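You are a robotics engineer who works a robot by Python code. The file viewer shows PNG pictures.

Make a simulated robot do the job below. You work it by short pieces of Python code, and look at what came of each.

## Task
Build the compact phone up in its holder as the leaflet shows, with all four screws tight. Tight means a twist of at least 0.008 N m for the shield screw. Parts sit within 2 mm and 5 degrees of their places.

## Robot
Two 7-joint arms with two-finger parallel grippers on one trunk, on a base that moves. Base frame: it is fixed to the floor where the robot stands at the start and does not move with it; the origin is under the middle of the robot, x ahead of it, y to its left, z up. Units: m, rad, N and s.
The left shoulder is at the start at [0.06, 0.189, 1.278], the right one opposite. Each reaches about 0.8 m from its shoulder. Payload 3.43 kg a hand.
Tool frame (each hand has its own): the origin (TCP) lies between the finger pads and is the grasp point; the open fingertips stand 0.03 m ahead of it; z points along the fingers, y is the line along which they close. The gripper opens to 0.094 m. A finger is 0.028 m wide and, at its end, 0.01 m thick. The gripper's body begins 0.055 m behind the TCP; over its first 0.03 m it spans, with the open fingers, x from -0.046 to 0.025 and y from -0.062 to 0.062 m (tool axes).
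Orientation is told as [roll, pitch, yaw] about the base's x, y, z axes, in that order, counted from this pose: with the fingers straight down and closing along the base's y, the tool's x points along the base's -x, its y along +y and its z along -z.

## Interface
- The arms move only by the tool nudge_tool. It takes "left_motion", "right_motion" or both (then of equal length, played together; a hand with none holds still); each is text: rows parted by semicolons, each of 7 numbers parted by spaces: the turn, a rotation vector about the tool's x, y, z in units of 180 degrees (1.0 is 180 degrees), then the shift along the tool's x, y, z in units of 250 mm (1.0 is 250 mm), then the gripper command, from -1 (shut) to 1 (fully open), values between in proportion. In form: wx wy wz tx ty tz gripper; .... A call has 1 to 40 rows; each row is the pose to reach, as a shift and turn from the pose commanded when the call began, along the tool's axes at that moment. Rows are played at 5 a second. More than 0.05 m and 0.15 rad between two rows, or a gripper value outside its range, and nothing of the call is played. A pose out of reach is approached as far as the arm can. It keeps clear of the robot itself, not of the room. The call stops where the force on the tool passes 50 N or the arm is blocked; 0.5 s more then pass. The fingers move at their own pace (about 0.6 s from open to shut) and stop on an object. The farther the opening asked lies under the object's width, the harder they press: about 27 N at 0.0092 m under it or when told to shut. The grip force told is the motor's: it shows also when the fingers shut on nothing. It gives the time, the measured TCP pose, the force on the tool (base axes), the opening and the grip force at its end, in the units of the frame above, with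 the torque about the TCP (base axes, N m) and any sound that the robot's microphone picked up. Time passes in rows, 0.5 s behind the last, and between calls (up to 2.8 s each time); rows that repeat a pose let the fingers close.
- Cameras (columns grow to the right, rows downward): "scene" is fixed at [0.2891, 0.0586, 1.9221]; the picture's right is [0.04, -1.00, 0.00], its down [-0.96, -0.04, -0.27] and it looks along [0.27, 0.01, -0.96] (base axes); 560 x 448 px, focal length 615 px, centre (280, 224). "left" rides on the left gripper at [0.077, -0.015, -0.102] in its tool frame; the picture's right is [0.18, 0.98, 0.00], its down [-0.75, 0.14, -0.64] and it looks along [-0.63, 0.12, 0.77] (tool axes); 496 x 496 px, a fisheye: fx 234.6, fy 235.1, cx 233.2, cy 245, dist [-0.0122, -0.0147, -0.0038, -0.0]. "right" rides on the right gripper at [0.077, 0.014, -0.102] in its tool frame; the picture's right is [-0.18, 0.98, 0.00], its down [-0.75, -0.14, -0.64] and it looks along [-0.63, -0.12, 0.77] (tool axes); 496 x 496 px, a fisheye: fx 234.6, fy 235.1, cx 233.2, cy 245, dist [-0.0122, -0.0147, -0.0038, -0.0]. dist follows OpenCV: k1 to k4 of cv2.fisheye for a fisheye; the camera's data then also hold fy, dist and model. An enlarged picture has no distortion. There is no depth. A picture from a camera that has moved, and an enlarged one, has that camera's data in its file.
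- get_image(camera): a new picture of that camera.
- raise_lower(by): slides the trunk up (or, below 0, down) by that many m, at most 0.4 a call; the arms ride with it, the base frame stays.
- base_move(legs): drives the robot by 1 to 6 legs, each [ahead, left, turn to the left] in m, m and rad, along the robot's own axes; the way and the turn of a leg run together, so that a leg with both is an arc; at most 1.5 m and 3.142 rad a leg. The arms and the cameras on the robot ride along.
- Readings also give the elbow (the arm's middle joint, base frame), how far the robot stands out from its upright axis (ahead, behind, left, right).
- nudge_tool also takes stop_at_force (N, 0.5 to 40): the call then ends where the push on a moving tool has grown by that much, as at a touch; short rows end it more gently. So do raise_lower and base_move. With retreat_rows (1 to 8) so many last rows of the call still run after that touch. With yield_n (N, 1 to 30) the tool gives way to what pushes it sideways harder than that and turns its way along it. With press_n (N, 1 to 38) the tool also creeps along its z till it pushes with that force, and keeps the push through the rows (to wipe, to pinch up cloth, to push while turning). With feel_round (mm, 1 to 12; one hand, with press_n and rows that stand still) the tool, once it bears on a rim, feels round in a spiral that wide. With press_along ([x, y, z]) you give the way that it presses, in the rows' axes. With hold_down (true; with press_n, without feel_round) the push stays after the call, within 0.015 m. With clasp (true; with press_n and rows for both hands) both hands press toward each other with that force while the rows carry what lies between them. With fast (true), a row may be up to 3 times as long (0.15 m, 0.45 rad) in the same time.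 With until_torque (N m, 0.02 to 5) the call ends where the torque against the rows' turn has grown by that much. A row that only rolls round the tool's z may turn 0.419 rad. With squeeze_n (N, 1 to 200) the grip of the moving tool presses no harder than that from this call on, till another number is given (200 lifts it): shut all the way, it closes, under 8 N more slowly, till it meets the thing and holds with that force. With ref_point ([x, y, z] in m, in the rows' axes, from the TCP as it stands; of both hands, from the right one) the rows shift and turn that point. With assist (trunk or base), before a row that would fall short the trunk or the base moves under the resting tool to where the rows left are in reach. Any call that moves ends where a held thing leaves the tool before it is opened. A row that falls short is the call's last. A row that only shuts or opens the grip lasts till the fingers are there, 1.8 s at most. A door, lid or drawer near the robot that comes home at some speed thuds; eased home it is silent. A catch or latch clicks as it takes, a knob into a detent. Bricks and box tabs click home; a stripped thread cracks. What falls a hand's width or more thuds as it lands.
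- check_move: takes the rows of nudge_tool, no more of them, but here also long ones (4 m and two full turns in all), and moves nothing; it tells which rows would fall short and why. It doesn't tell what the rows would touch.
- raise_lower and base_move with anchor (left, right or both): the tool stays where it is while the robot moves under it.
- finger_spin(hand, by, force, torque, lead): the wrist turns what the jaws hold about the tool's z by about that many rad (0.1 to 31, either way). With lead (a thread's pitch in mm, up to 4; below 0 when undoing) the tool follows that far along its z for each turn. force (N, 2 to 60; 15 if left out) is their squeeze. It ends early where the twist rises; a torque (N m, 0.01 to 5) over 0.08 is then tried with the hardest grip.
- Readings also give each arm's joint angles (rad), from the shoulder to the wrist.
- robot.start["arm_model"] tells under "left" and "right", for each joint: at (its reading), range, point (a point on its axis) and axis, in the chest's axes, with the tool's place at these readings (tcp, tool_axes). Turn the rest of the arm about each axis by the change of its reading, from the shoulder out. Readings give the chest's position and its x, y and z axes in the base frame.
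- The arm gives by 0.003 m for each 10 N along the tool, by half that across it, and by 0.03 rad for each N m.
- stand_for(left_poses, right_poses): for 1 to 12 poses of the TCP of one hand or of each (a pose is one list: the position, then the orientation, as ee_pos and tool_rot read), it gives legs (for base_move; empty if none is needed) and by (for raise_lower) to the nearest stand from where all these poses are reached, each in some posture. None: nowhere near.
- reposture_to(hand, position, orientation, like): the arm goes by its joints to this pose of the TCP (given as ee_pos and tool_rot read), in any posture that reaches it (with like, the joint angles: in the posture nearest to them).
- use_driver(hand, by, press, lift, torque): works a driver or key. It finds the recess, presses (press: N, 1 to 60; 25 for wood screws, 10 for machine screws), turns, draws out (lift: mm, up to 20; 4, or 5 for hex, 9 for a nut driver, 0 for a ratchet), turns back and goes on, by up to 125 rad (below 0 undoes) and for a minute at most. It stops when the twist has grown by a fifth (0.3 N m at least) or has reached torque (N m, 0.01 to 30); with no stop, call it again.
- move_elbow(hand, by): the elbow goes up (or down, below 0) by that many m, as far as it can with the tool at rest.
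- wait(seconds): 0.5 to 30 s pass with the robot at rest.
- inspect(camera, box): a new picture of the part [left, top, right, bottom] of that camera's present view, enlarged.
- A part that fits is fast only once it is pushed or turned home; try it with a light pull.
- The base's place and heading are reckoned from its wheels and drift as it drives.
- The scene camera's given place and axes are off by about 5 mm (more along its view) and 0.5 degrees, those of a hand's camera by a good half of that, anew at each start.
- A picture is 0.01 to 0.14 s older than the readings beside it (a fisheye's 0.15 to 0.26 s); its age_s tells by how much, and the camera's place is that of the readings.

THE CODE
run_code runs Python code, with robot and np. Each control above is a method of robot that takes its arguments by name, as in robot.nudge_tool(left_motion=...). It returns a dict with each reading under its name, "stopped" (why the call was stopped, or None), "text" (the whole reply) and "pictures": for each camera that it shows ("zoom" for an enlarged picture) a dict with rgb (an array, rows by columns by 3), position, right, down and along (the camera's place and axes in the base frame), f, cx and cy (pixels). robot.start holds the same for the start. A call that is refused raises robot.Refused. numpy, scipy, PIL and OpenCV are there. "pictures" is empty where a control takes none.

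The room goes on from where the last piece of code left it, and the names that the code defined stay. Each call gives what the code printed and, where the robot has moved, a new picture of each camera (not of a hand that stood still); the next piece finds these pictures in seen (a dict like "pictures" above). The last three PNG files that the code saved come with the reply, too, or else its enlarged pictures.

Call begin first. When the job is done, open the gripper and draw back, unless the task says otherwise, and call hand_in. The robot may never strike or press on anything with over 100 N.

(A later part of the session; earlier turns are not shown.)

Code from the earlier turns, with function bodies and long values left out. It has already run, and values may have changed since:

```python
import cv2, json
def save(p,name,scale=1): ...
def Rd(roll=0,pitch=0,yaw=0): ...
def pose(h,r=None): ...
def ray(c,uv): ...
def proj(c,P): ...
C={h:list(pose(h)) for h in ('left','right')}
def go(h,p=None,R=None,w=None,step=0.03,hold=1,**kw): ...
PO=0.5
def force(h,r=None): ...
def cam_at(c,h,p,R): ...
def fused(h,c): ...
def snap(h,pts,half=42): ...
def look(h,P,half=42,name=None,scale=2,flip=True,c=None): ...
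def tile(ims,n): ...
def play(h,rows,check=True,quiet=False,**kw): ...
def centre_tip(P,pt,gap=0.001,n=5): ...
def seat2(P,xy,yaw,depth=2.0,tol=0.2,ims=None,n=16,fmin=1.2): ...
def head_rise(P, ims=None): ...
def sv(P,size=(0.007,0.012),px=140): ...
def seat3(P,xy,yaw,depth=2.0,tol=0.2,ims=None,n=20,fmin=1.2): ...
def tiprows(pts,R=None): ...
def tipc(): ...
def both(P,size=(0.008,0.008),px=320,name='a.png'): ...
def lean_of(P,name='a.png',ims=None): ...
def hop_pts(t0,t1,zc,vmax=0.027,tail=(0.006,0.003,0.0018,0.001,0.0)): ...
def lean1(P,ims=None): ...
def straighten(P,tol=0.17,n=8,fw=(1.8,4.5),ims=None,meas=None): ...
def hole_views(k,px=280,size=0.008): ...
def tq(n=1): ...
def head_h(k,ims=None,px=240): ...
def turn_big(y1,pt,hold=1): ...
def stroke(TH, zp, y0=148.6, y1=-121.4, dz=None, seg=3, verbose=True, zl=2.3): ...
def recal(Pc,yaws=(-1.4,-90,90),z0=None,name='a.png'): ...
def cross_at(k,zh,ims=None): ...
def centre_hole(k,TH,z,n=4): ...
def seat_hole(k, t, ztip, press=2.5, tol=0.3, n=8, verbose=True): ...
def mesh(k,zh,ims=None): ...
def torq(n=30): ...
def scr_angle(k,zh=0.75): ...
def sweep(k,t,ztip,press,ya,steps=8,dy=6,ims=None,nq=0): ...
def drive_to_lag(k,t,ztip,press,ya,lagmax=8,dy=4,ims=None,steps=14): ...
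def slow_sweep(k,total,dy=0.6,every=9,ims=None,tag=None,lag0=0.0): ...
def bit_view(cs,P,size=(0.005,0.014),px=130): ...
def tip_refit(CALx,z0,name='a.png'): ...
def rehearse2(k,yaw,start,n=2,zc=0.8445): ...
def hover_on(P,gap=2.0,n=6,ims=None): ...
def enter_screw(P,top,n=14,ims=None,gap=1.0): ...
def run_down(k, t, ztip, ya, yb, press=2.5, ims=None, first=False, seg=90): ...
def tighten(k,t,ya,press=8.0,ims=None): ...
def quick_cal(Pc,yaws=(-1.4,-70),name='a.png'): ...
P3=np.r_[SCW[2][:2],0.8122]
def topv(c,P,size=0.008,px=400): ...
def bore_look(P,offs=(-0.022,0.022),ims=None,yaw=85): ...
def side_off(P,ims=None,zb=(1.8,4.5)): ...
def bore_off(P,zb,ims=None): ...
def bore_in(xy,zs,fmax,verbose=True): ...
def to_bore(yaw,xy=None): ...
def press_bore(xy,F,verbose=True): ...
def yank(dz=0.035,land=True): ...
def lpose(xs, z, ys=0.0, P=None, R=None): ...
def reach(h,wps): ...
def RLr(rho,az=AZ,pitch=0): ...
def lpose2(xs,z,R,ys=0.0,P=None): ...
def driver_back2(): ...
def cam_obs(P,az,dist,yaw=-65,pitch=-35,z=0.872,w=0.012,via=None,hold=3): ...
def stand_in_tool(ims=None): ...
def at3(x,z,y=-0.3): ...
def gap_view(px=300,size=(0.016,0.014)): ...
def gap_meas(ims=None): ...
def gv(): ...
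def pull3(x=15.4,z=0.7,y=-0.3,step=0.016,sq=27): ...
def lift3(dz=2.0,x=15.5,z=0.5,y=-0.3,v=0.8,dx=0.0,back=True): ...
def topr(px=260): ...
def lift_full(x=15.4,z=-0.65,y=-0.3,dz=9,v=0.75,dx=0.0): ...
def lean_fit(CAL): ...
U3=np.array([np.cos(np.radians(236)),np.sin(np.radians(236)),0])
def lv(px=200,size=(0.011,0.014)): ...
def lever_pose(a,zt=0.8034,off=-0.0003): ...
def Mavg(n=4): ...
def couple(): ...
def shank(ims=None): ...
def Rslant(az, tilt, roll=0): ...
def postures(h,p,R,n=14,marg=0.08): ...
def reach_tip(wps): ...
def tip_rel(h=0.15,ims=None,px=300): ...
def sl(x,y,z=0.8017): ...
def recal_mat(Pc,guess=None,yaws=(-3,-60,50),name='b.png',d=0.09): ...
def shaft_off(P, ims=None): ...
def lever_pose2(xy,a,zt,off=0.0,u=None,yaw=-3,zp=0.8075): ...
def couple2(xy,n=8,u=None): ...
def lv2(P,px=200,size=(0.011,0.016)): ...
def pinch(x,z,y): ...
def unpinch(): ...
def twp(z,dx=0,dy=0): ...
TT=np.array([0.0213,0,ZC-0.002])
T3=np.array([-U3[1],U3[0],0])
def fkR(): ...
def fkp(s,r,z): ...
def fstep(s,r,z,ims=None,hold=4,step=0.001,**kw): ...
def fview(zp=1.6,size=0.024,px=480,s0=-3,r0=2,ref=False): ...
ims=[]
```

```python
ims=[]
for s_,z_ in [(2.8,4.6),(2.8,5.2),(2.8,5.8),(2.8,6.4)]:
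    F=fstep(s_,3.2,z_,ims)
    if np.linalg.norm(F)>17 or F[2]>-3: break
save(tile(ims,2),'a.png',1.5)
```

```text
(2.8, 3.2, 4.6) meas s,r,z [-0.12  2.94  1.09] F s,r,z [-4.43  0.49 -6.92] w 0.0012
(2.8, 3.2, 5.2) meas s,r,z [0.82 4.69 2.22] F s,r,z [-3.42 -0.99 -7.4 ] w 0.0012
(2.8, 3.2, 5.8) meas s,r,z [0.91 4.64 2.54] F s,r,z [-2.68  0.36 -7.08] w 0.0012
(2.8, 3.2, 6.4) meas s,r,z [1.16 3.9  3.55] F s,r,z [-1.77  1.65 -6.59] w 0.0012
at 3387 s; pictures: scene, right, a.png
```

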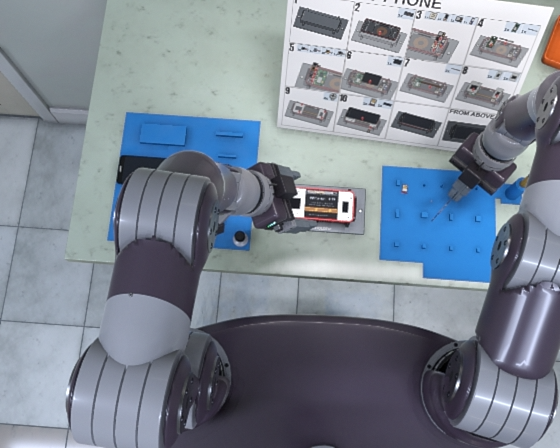

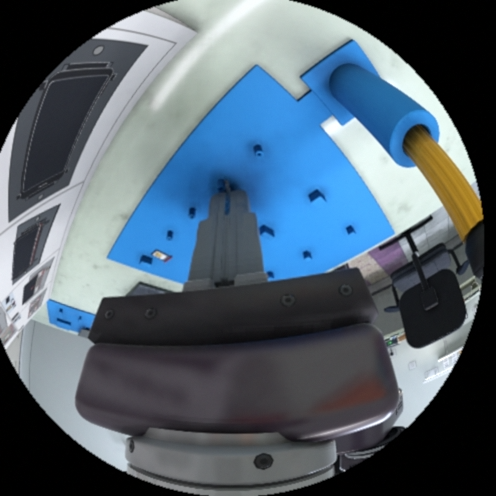

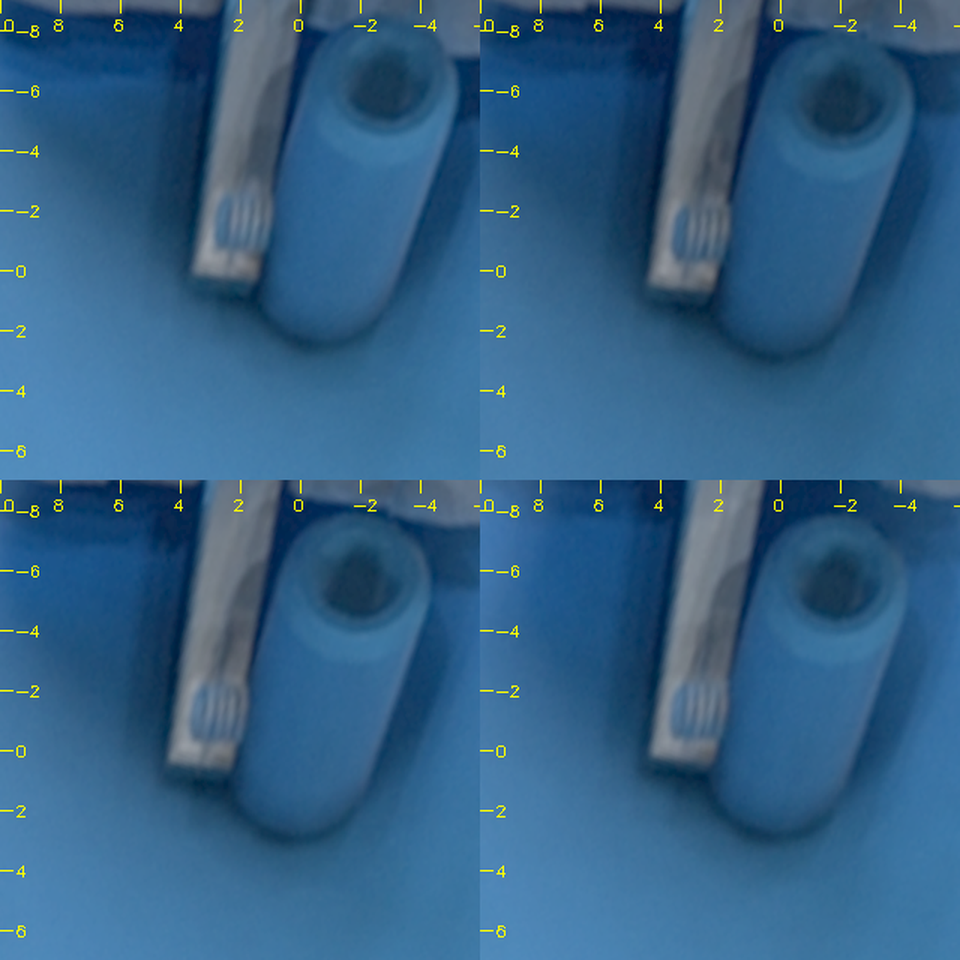

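```python
fstep(2.0,3.2,4.6)
go('left',np.array([0.57,-0.06,0.94]),Rd(0,-25,-55),w=0.012,hold=0,quiet=True)
go('left',np.array([0.565,-0.15,0.925]),Rd(0,-20,-45),hold=3)
print(force('right'))
zl=look('left',np.array([0.62,-0.22,0.845]),half=100,name='a.png',scale=2)
zs=look('scene',np.array([0.62,-0.22,0.845]),half=45,name='b.png',scale=2)
```

```text
(2.0, 3.2, 4.6) meas s,r,z [1.49 3.97 3.31] F s,r,z [-2.18  0.71 -0.47] w 0.0012
left at [ 0.565 -0.15   0.925] [ -0. -20. -45.] err [-0.5 -0.5  1.1] [ 0.1 -0.  -0.2] F [0.12, -0.27, -0.2] w 0.0118 gf 0.1
[-1.83  1.65 -0.84]
at 3392 s; pictures: scene, left, a.png, b.png
```

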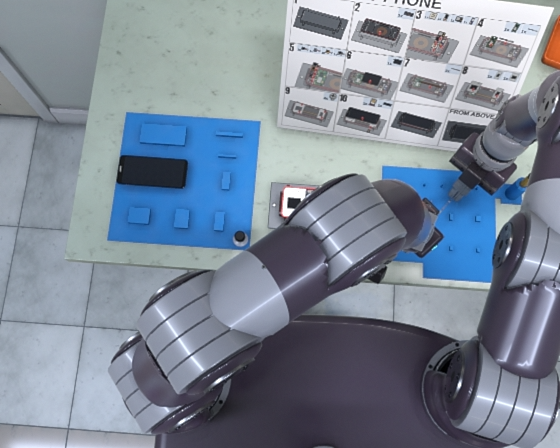

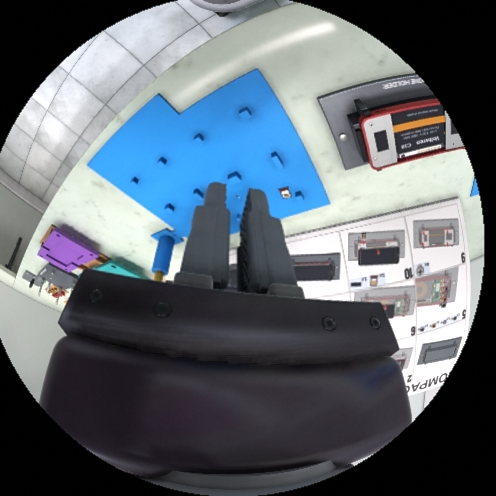

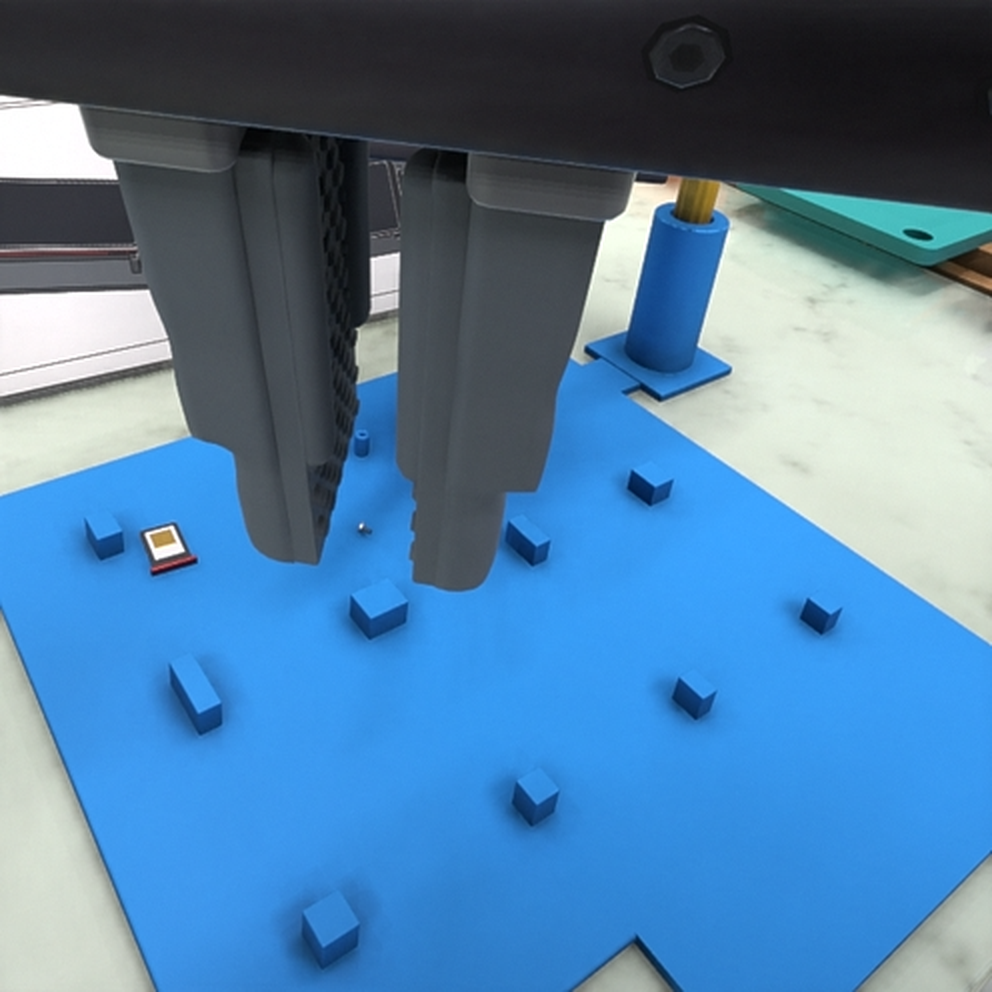

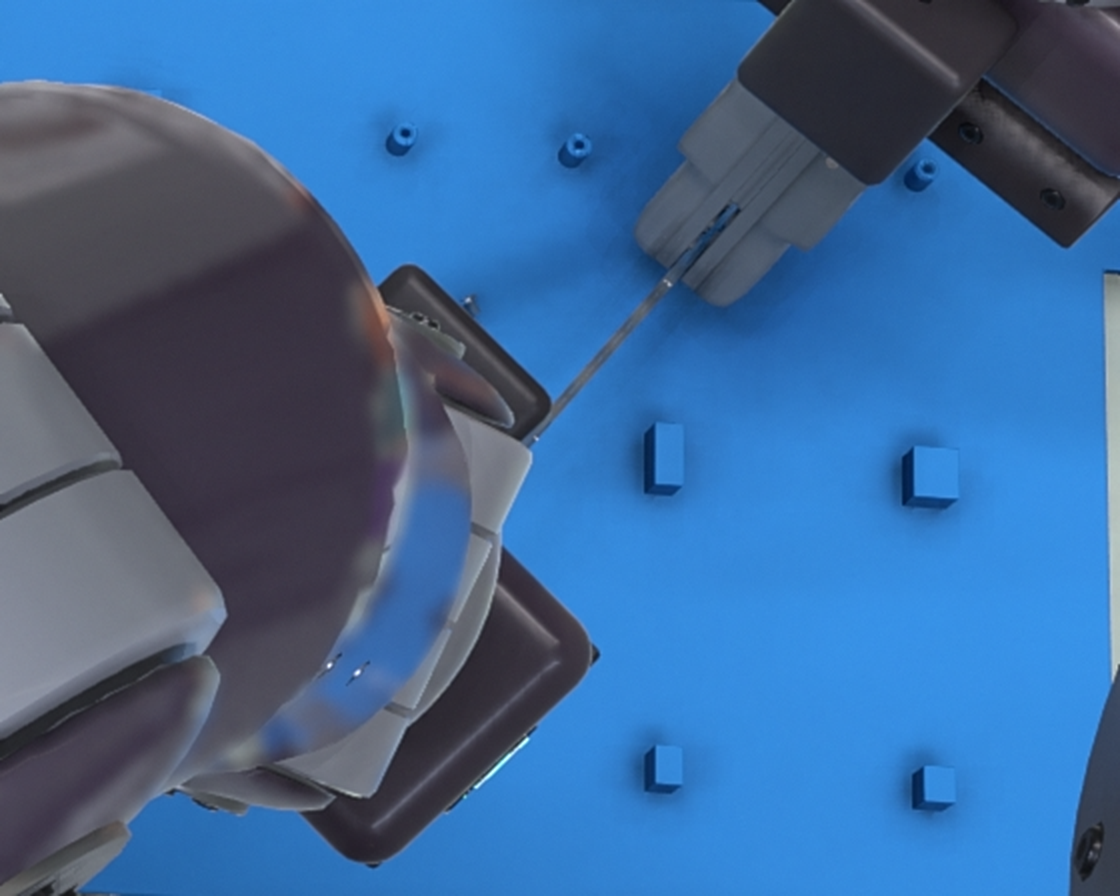

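```python
go('left',np.array([0.615,-0.11,0.92]),Rd(0,-25,-85),w=0.085,hold=3)
print(force('right'))
zl=look('left',np.array([0.625,-0.225,0.845]),half=70,name='a.png',scale=2)
zl=cam_at(zl,'left',*fused('left',zl)) if False else zl
```

```text
left at [ 0.615 -0.11   0.92 ] [ -0. -25. -85.] err [-1.4 -0.7  0.9] [ 0.1  0.1 -0.3] F [0.2, 0.02, -0.12] w 0.0847 gf 0.1
[-1.71  1.23 -0.32]
at 3394 s; pictures: scene, left, a.png
```

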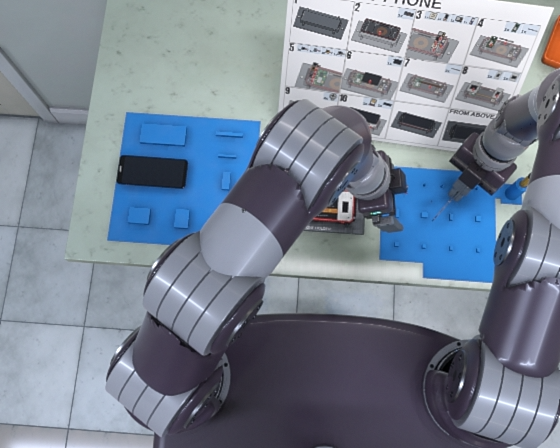

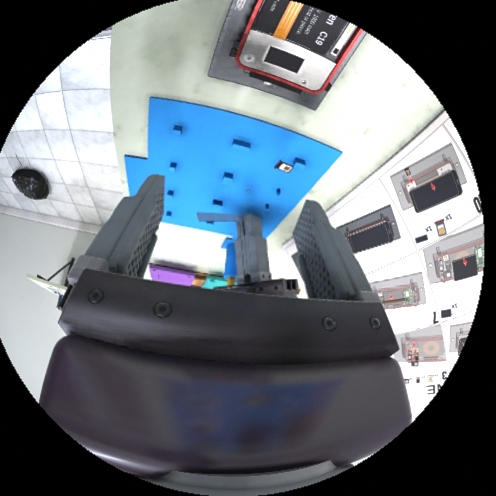

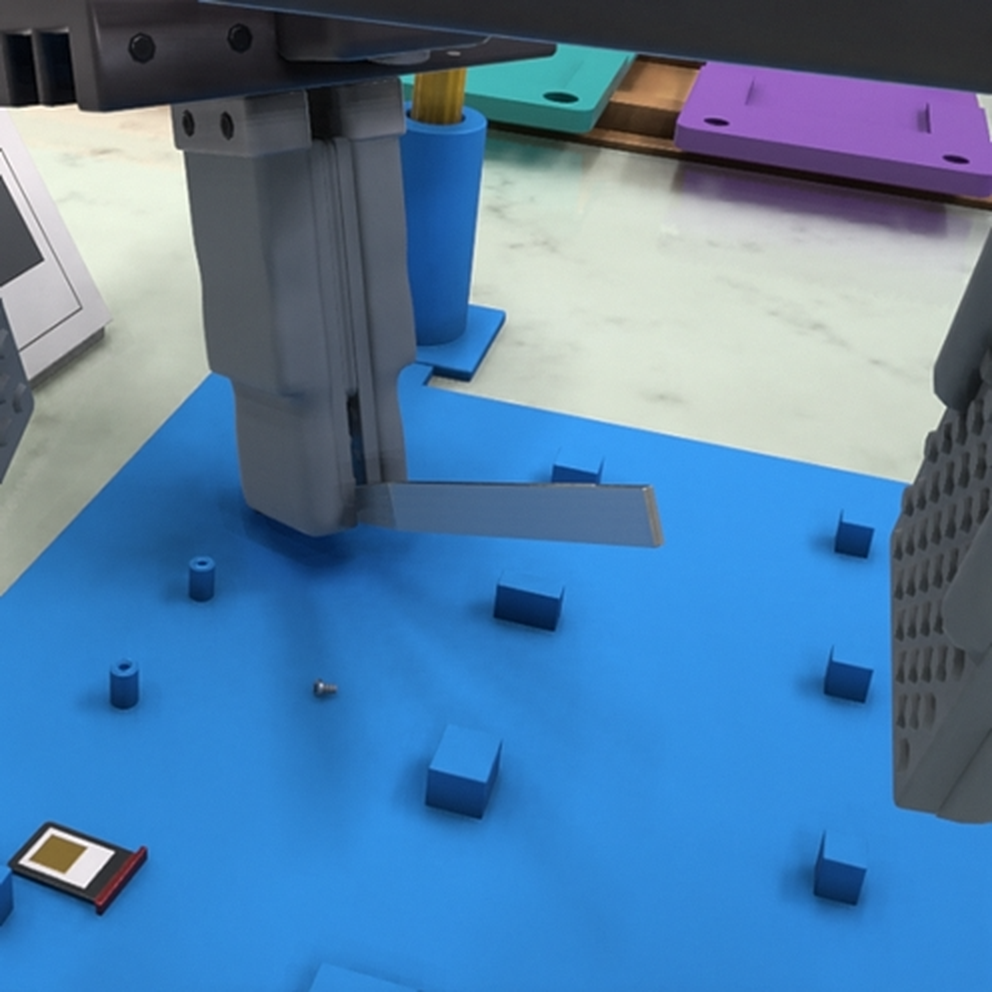

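```python
def hitplane(c,uv2,p0,n):
    W=c['rgb'].shape[1]; uv=np.array([W-uv2[0]/2,c['rgb'].shape[0]-uv2[1]/2]); d=ray(c,uv); t=(p0-c['position'])@n/(d@n); return c['position']+t*d
pr,Rr=pose('right')
for uv in [(650,486),(660,545),(395,484),(398,527)]:
    Q=hitplane(zl,uv,pr,Rr[:,1]); print(Q,((Q-pr)@Rr*1e3).round(1))
TAIL=hitplane(zl,(650,486),pr,Rr[:,1])
RL=Rd(0,-12,-40); print(RL.round(2))
pL=TAIL-RL@np.array([0,0,0.0293])
print(pL, reach('left',[(pL+[0,0,0.03],RL),(pL,RL)]))
```

```text
[ 0.5962 -0.2013  0.8628] [-95.    0.    2.4]
[ 0.5932 -0.1988  0.8544] [-96.6   0.   11.5]
[ 0.6451 -0.2424  0.8286] [-24.4   0.   18.4]
[ 0.6435 -0.2411  0.82  ] [-24.1   0.   27.3]
[[-0.75  0.64  0.16]
 [ 0.63  0.77 -0.13]
 [-0.21  0.   -0.98]]
[ 0.5915 -0.1974  0.8914] every row is in reach
at 3394 s; pictures: scene
```

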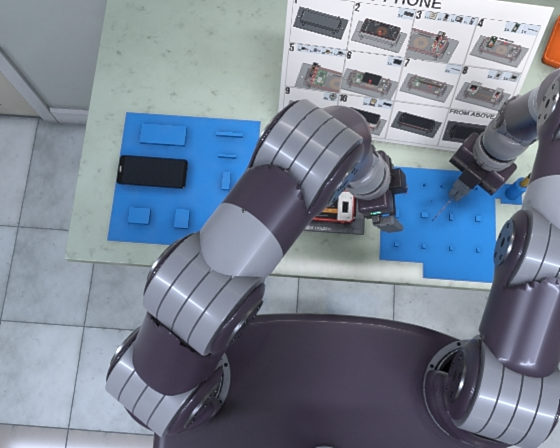

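```python
RL=Rd(0,-10,-45)
def lp(dz,ds=0): return TAIL+np.array([0,0,dz*1e-3])+ds*1e-3*np.array([0.766,-0.643,0])-RL@np.array([0,0.0055,0.0293])
go('left',lp(25,-10),RL,w=0.012,hold=0,quiet=True)
play('left',[(C['left'][0],C['left'][1],-1.0)]*4,check=False,squeeze_n=8,quiet=True)
go('left',lp(5,-3),RL,hold=3,step=0.008)
ims=[]
def lstep(dz,ds=-3,ims=None):
    go('left',lp(dz,ds),RL,hold=4,step=0.003,quiet=True); FL=force('left'); F=force('right'); pm,Rm=pose('right'); d=(pm+Rm@TT-np.r_[P3[:2],0.8035])*1e3
    print('tail',dz,'FL',FL.round(2),'R meas',np.round([d@T3,d@U3,d[2]],2),'F s,r,z',np.round([F@T3,F@U3,F[2]],2))
    if ims is not None: ims.append(fview(size=0.016,px=320,s0=-2)[0])
    return F,FL
lstep(0,ims=ims); lstep(-4,ims=ims); lstep(-8,ims=ims)
save(tile(ims,3),'a.png',1.5)
```

```text
left at [ 0.5864 -0.1997  0.8966] [  0. -10. -45.] err [-2.6 -0.5 -1.2] [ 0.3 -0.   0. ] F [0.2, -0.14, -0.18] w 0.0001 gf 0.2
tail 0 FL [ 0.26 -0.23  0.01] R meas [2.07 4.14 3.59] F s,r,z [-1.97 -0.23 -0.8 ]
tail -4 FL [-2.51  2.22  4.04] R meas [2.03 4.05 3.18] F s,r,z [-1.72 -0.07 -2.49]
tail -8 FL [-4.65  3.39  5.84] R meas [2.14 3.85 3.18] F s,r,z [-1.32 -0.04 -5.19]
at 3402 s; pictures: scene, left, a.png
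```

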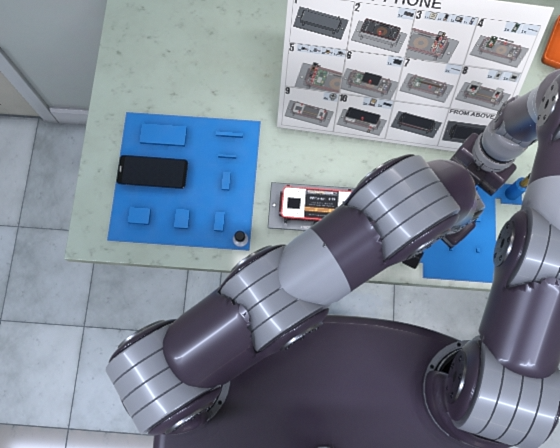

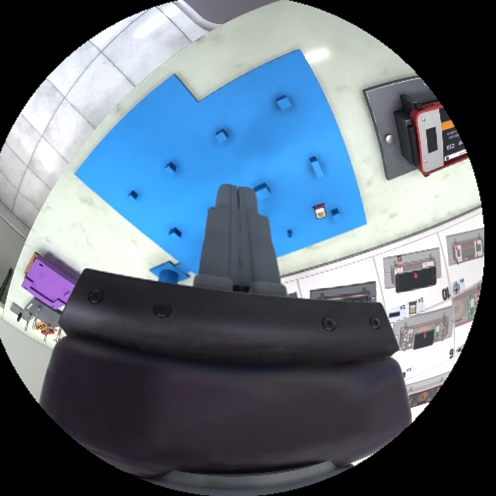

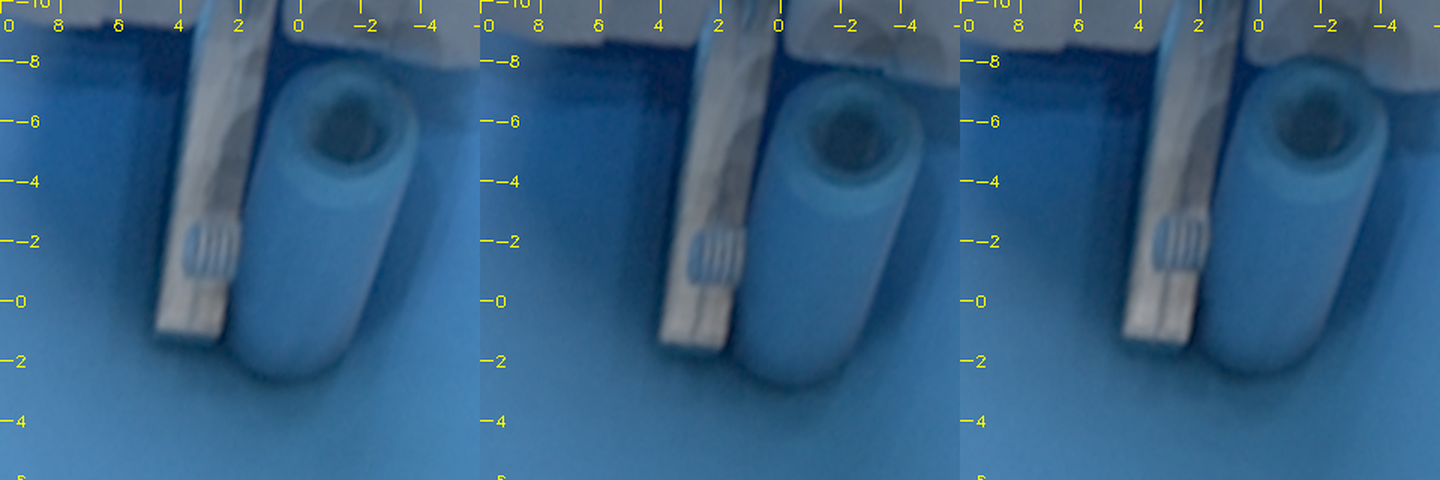

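```python
def lstep(dz,ds=-3,ims=None):
    go('left',lp(dz,ds),RL,hold=4,step=0.003,quiet=True); FL=force('left'); F=force('right'); pm,Rm=pose('right'); d=(pm+Rm@TT-np.r_[P3[:2],0.8035])*1e3; Ft=F+FL
    print('tail',dz,ds,'FL s,r,z',np.round([FL@T3,FL@U3,FL[2]],1),'R meas',np.round([d@T3,d@U3,d[2]],2),'TIP F s,r,z',np.round([Ft@T3,Ft@U3,Ft[2]],1))
    if ims is not None: ims.append(fview(size=0.016,px=320,s0=-2)[0])
    return Ft,FL
ims=[]
lstep(-8,-6,ims); lstep(-11,-8,ims); lstep(-14,-9.5,ims)
save(tile(ims,3),'a.png',1.5)
```

```text
tail -8 -6 FL s,r,z [-1.7 -0.3  3.8] R meas [2.2  3.85 3.08] TIP F s,r,z [-4.4 -0.5 -1. ]
tail -11 -8 FL s,r,z [ 0.4 -0.5  2.8] R meas [2.14 3.85 2.76] TIP F s,r,z [-2.4 -0.6 -2.7]
tail -14 -9.5 FL s,r,z [1.3 0.3 2.4] R meas [3.37 3.1  2.06] TIP F s,r,z [-1.5 -0.  -3.5]
at 3406 s; pictures: scene, left, a.png
```

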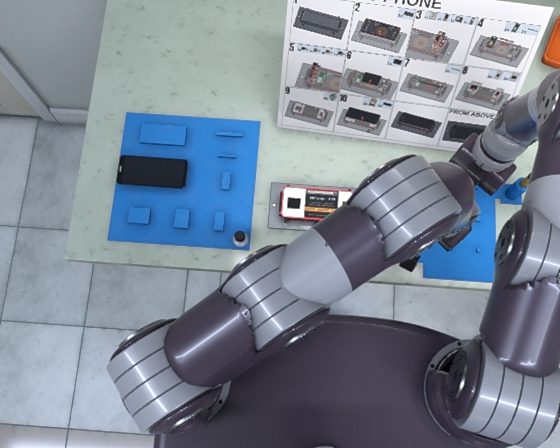

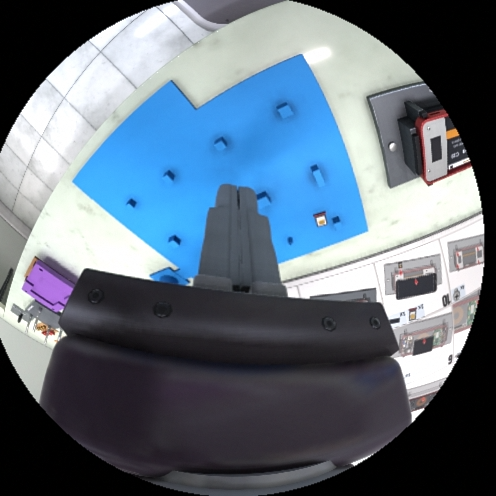

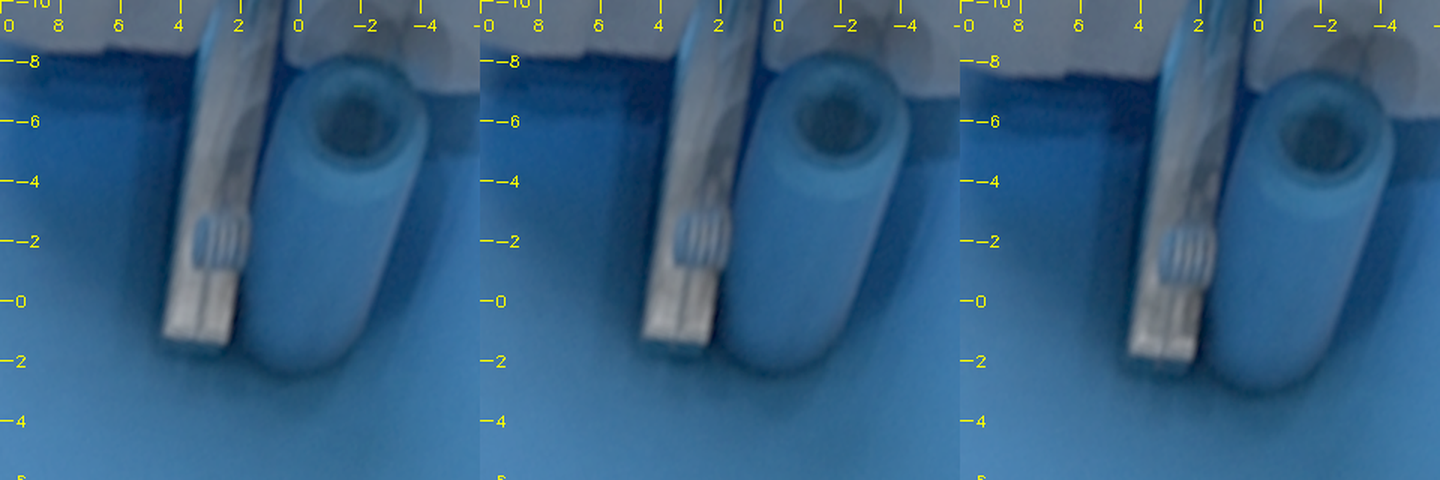

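```python
def bstep(s,r,z,ims=None,hold=4,step=0.001):
    go('right',fkp(s,r,z),fkR(),hold=hold,step=step,quiet=True); F=force('right'); FL=force('left'); pm,Rm=pose('right'); d=(pm+Rm@TT-np.r_[P3[:2],0.8035])*1e3; Ft=F+FL
    print((s,r,z),'meas',np.round([d@T3,d@U3,d[2]],2),'FL',np.round([FL@T3,FL@U3,FL[2]],1),'TIP F s,r,z',np.round([Ft@T3,Ft@U3,Ft[2]],1))
    if ims is not None: ims.append(fview(size=0.014,px=320,s0=-2.5)[0])
    return Ft
ims=[]
for z_ in [5.3,6.0,6.7]:
    Ft=bstep(2.0,3.2,z_,ims)
    if Ft[2]<-15: break
save(tile(ims,3),'a.png',1.5)
```

```text
(2.0, 3.2, 5.3) meas [3.37 3.1  2.16] FL [ 1.1 -0.   1.7] TIP F s,r,z [-1.5 -0.1 -4.6]
(2.0, 3.2, 6.0) meas [3.31 3.08 2.26] FL [ 0.2 -0.4  2.2] TIP F s,r,z [-1.4  1.2 -6.4]
(2.0, 3.2, 6.7) meas [3.17 3.05 2.36] FL [-0.4 -0.6  2.6] TIP F s,r,z [-1.8  1.7 -8.9]
at 3410 s; pictures: scene, a.png
```

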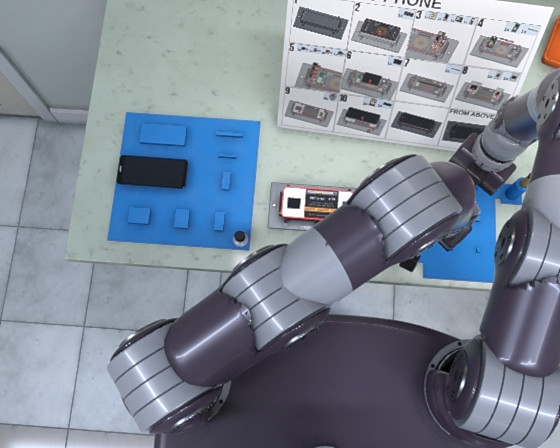

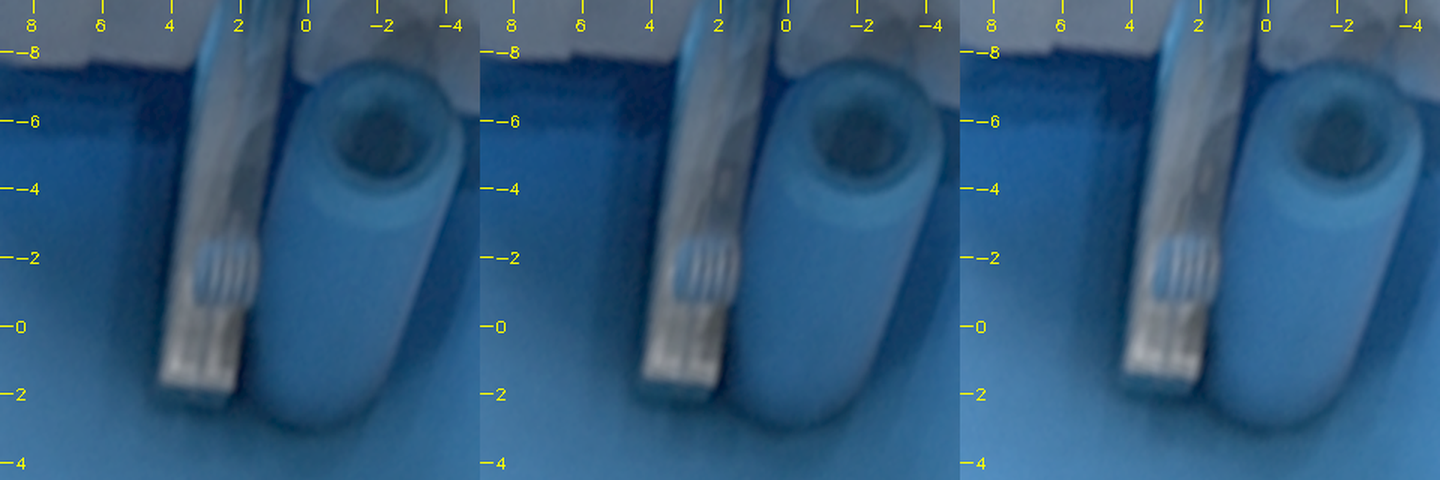

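```python
ims=[]
for z_ in [7.4,8.1,8.8]:
    Ft=bstep(2.0,3.2,z_,ims)
    if Ft[2]<-15 or Ft[2]>-4: break
save(tile(ims,3),'a.png',1.5)
```

```text
(2.0, 3.2, 7.4) meas [2.97 2.94 2.56] FL [-1.  -0.3  3.3] TIP F s,r,z [ -2.2   1.9 -11.7]
(2.0, 3.2, 8.1) meas [0.48 3.18 3.36] FL [-1.6 -0.4  3.7] TIP F s,r,z [ -2.8   1.8 -11.5]
(2.0, 3.2, 8.8) meas [0.34 3.15 3.86] FL [-2.2 -0.3  3.8] TIP F s,r,z [ -3.1   2.  -13.4]
at 3413 s; pictures: scene, a.png
```

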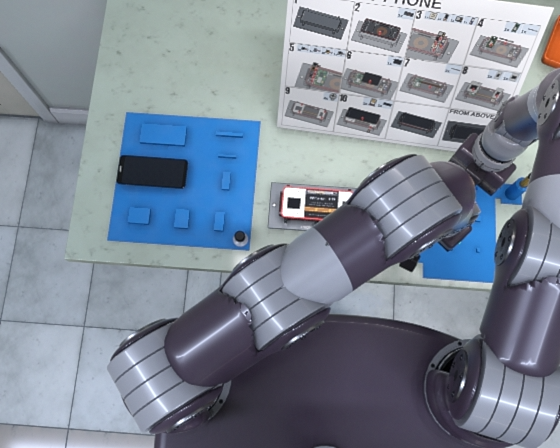

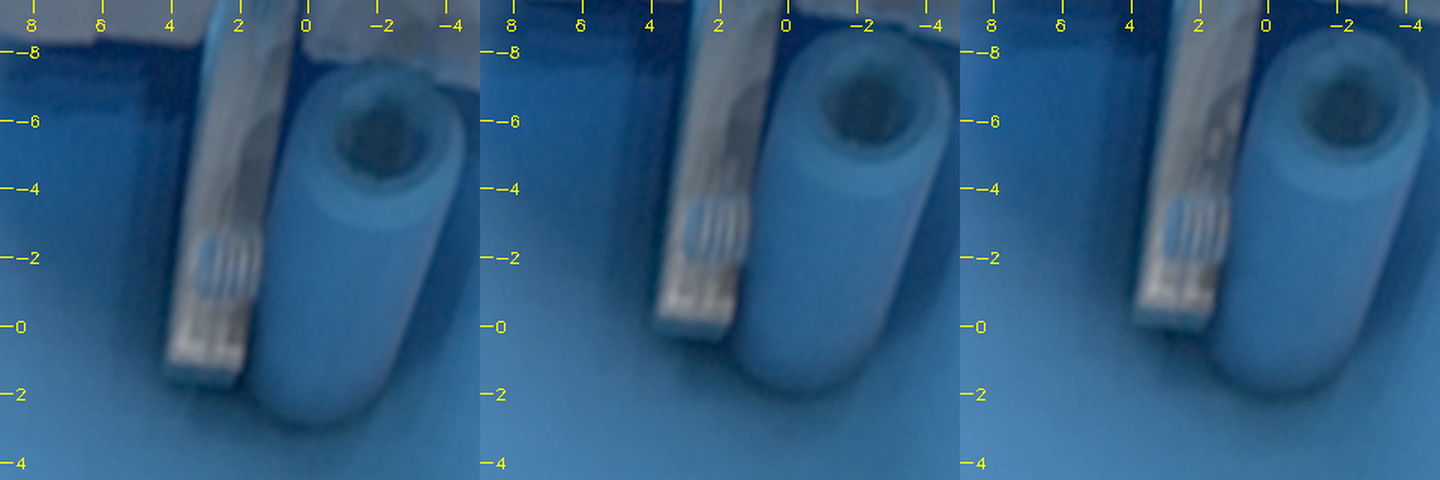

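```python
ims=[]
for z_ in [9.5,10.2,10.9]:
    Ft=bstep(2.6,3.2,z_,ims)
    if Ft[2]<-21 or Ft[2]>-4: break
save(tile(ims,3),'a.png',1.5)
```

```text
(2.6, 3.2, 9.5) meas [1.87 3.1  4.31] FL [-2.1 -0.2  3.9] TIP F s,r,z [ -5.1   0.9 -13.4]
(2.6, 3.2, 10.2) meas [2.31 4.16 5.43] FL [-1.7 -0.4  4.6] TIP F s,r,z [ -5.    0.7 -12.2]
(2.6, 3.2, 10.9) meas [2.36 4.24 5.93] FL [-2.2 -0.4  4.7] TIP F s,r,z [ -5.5   0.8 -12.1]
at 3416 s; pictures: scene, a.png
```

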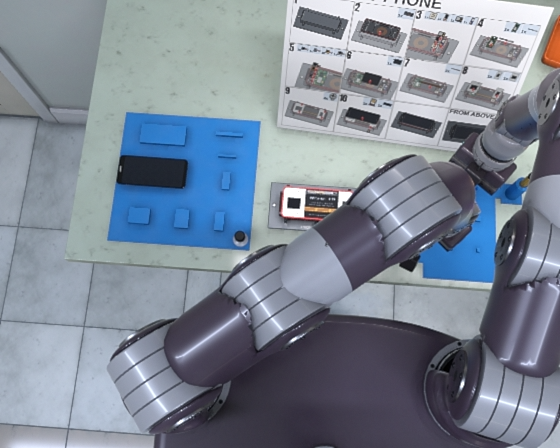

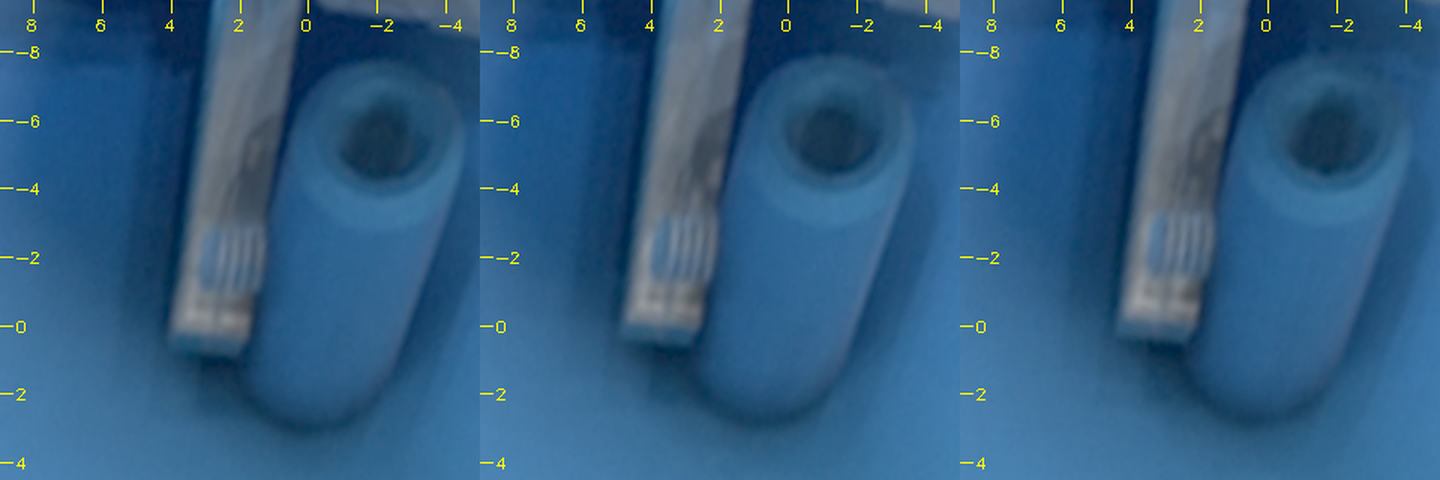

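```python
bstep(2.4,3.2,8.5)
lstep(-9,-9)
z=look('right',np.r_[P3[:2],0.812]+U3*0.002-T3*0.005,half=42,name='a.png',scale=2)
zs=look('scene',np.array([0.65,-0.245,0.83]),half=38,name='b.png',scale=2)
```

```text
(2.4, 3.2, 8.5) meas [2.49 4.28 5.96] FL [-1.5 -0.2  4. ] TIP F s,r,z [-5.  -0.6 -6. ]
tail -9 -9 FL s,r,z [ 0.4 -0.5  1. ] R meas [1.88 4.74 7.72] TIP F s,r,z [-1.   2.3 -6. ]
at 3419 s; pictures: scene, left, a.png, b.png
```

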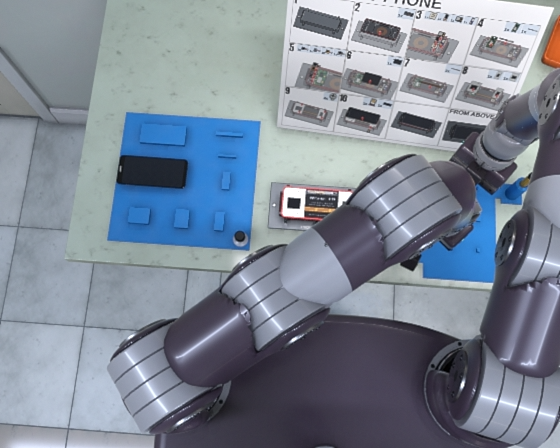

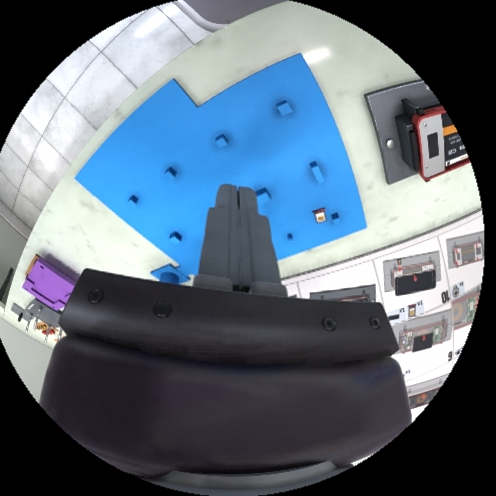

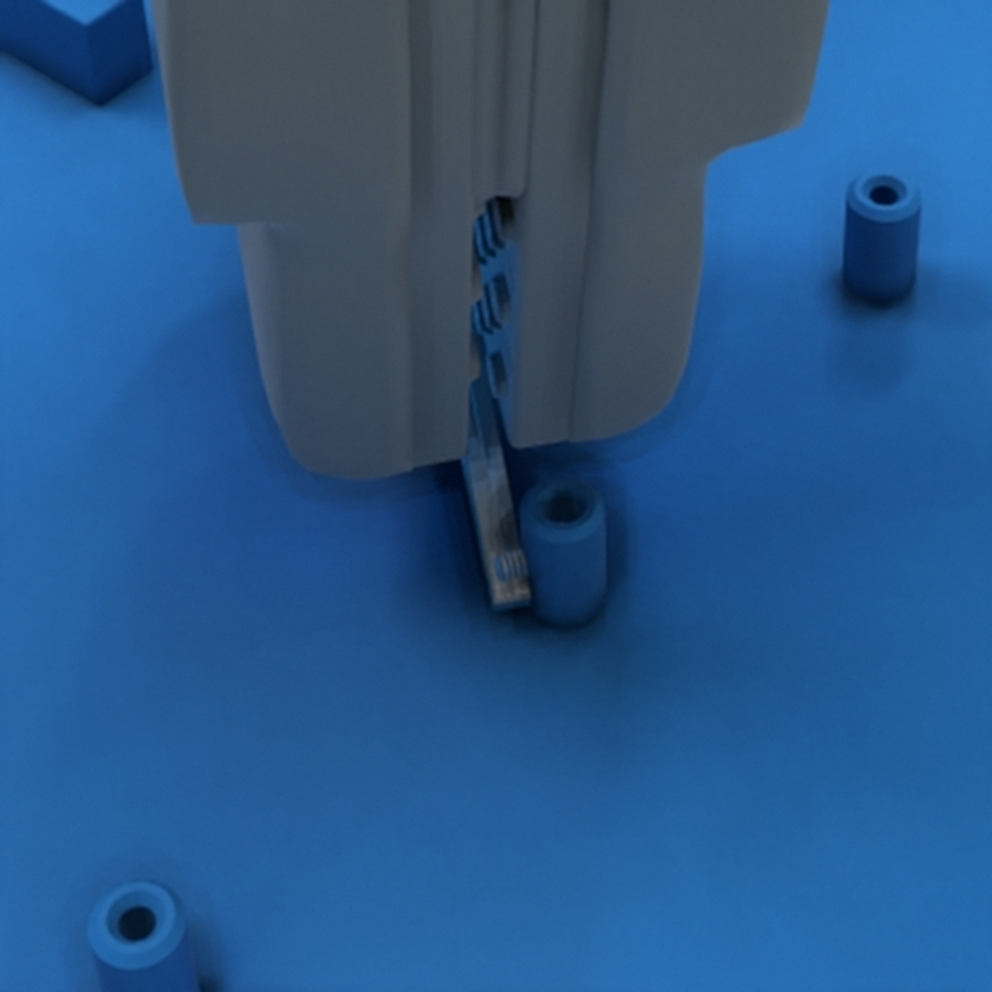

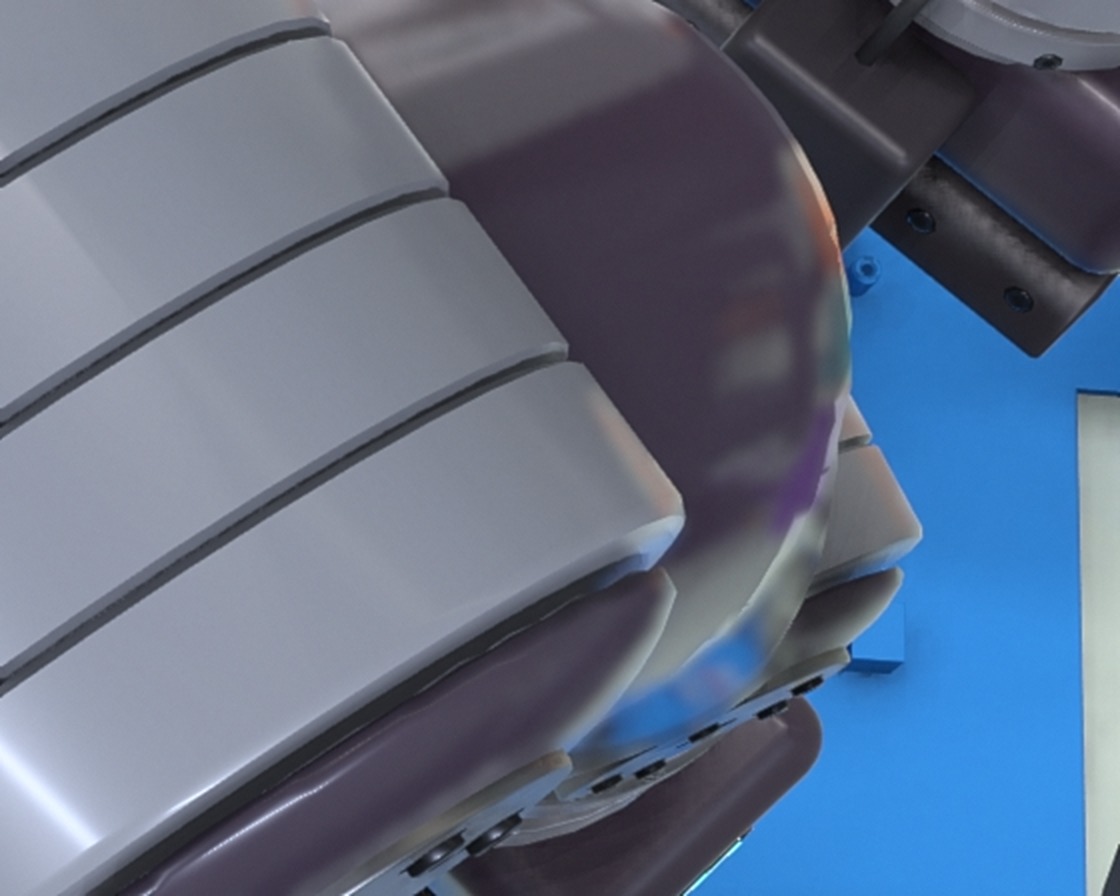

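```python
bstep(2.0,3.4,6.5)
go('left',lp(20,-12),RL,hold=1,quiet=True)
fstep(1.0,3.8,6.3); fstep(-3,4.2,7.5); fstep(-9,4.5,9)
im1=fview(size=0.016,px=320,s0=-2.5)[0]
z=look('right',np.r_[P3[:2],0.810]+U3*0.002-T3*0.004,half=30,name='b.png',scale=2)
save(im1,'a.png',2)
```

```text
(2.0, 3.4, 6.5) meas [1.81 4.71 7.52] FL [0.1 0.  0.3] TIP F s,r,z [-0.1  0.8  0.1]
(1.0, 3.8, 6.3) meas s,r,z [1.6  3.85 5.95] F s,r,z [0.28 0.23 0.07] w 0.0011
(-3, 4.2, 7.5) meas s,r,z [-1.53  5.11  7.45] F s,r,z [ 0.18 -0.35 -0.17] w 0.0011
(-9, 4.5, 9) meas s,r,z [-7.85  4.31  9.35] F s,r,z [-0.24  0.34 -0.25] w 0.0011
at 3427 s; pictures: scene, right, left, b.png, a.png
```

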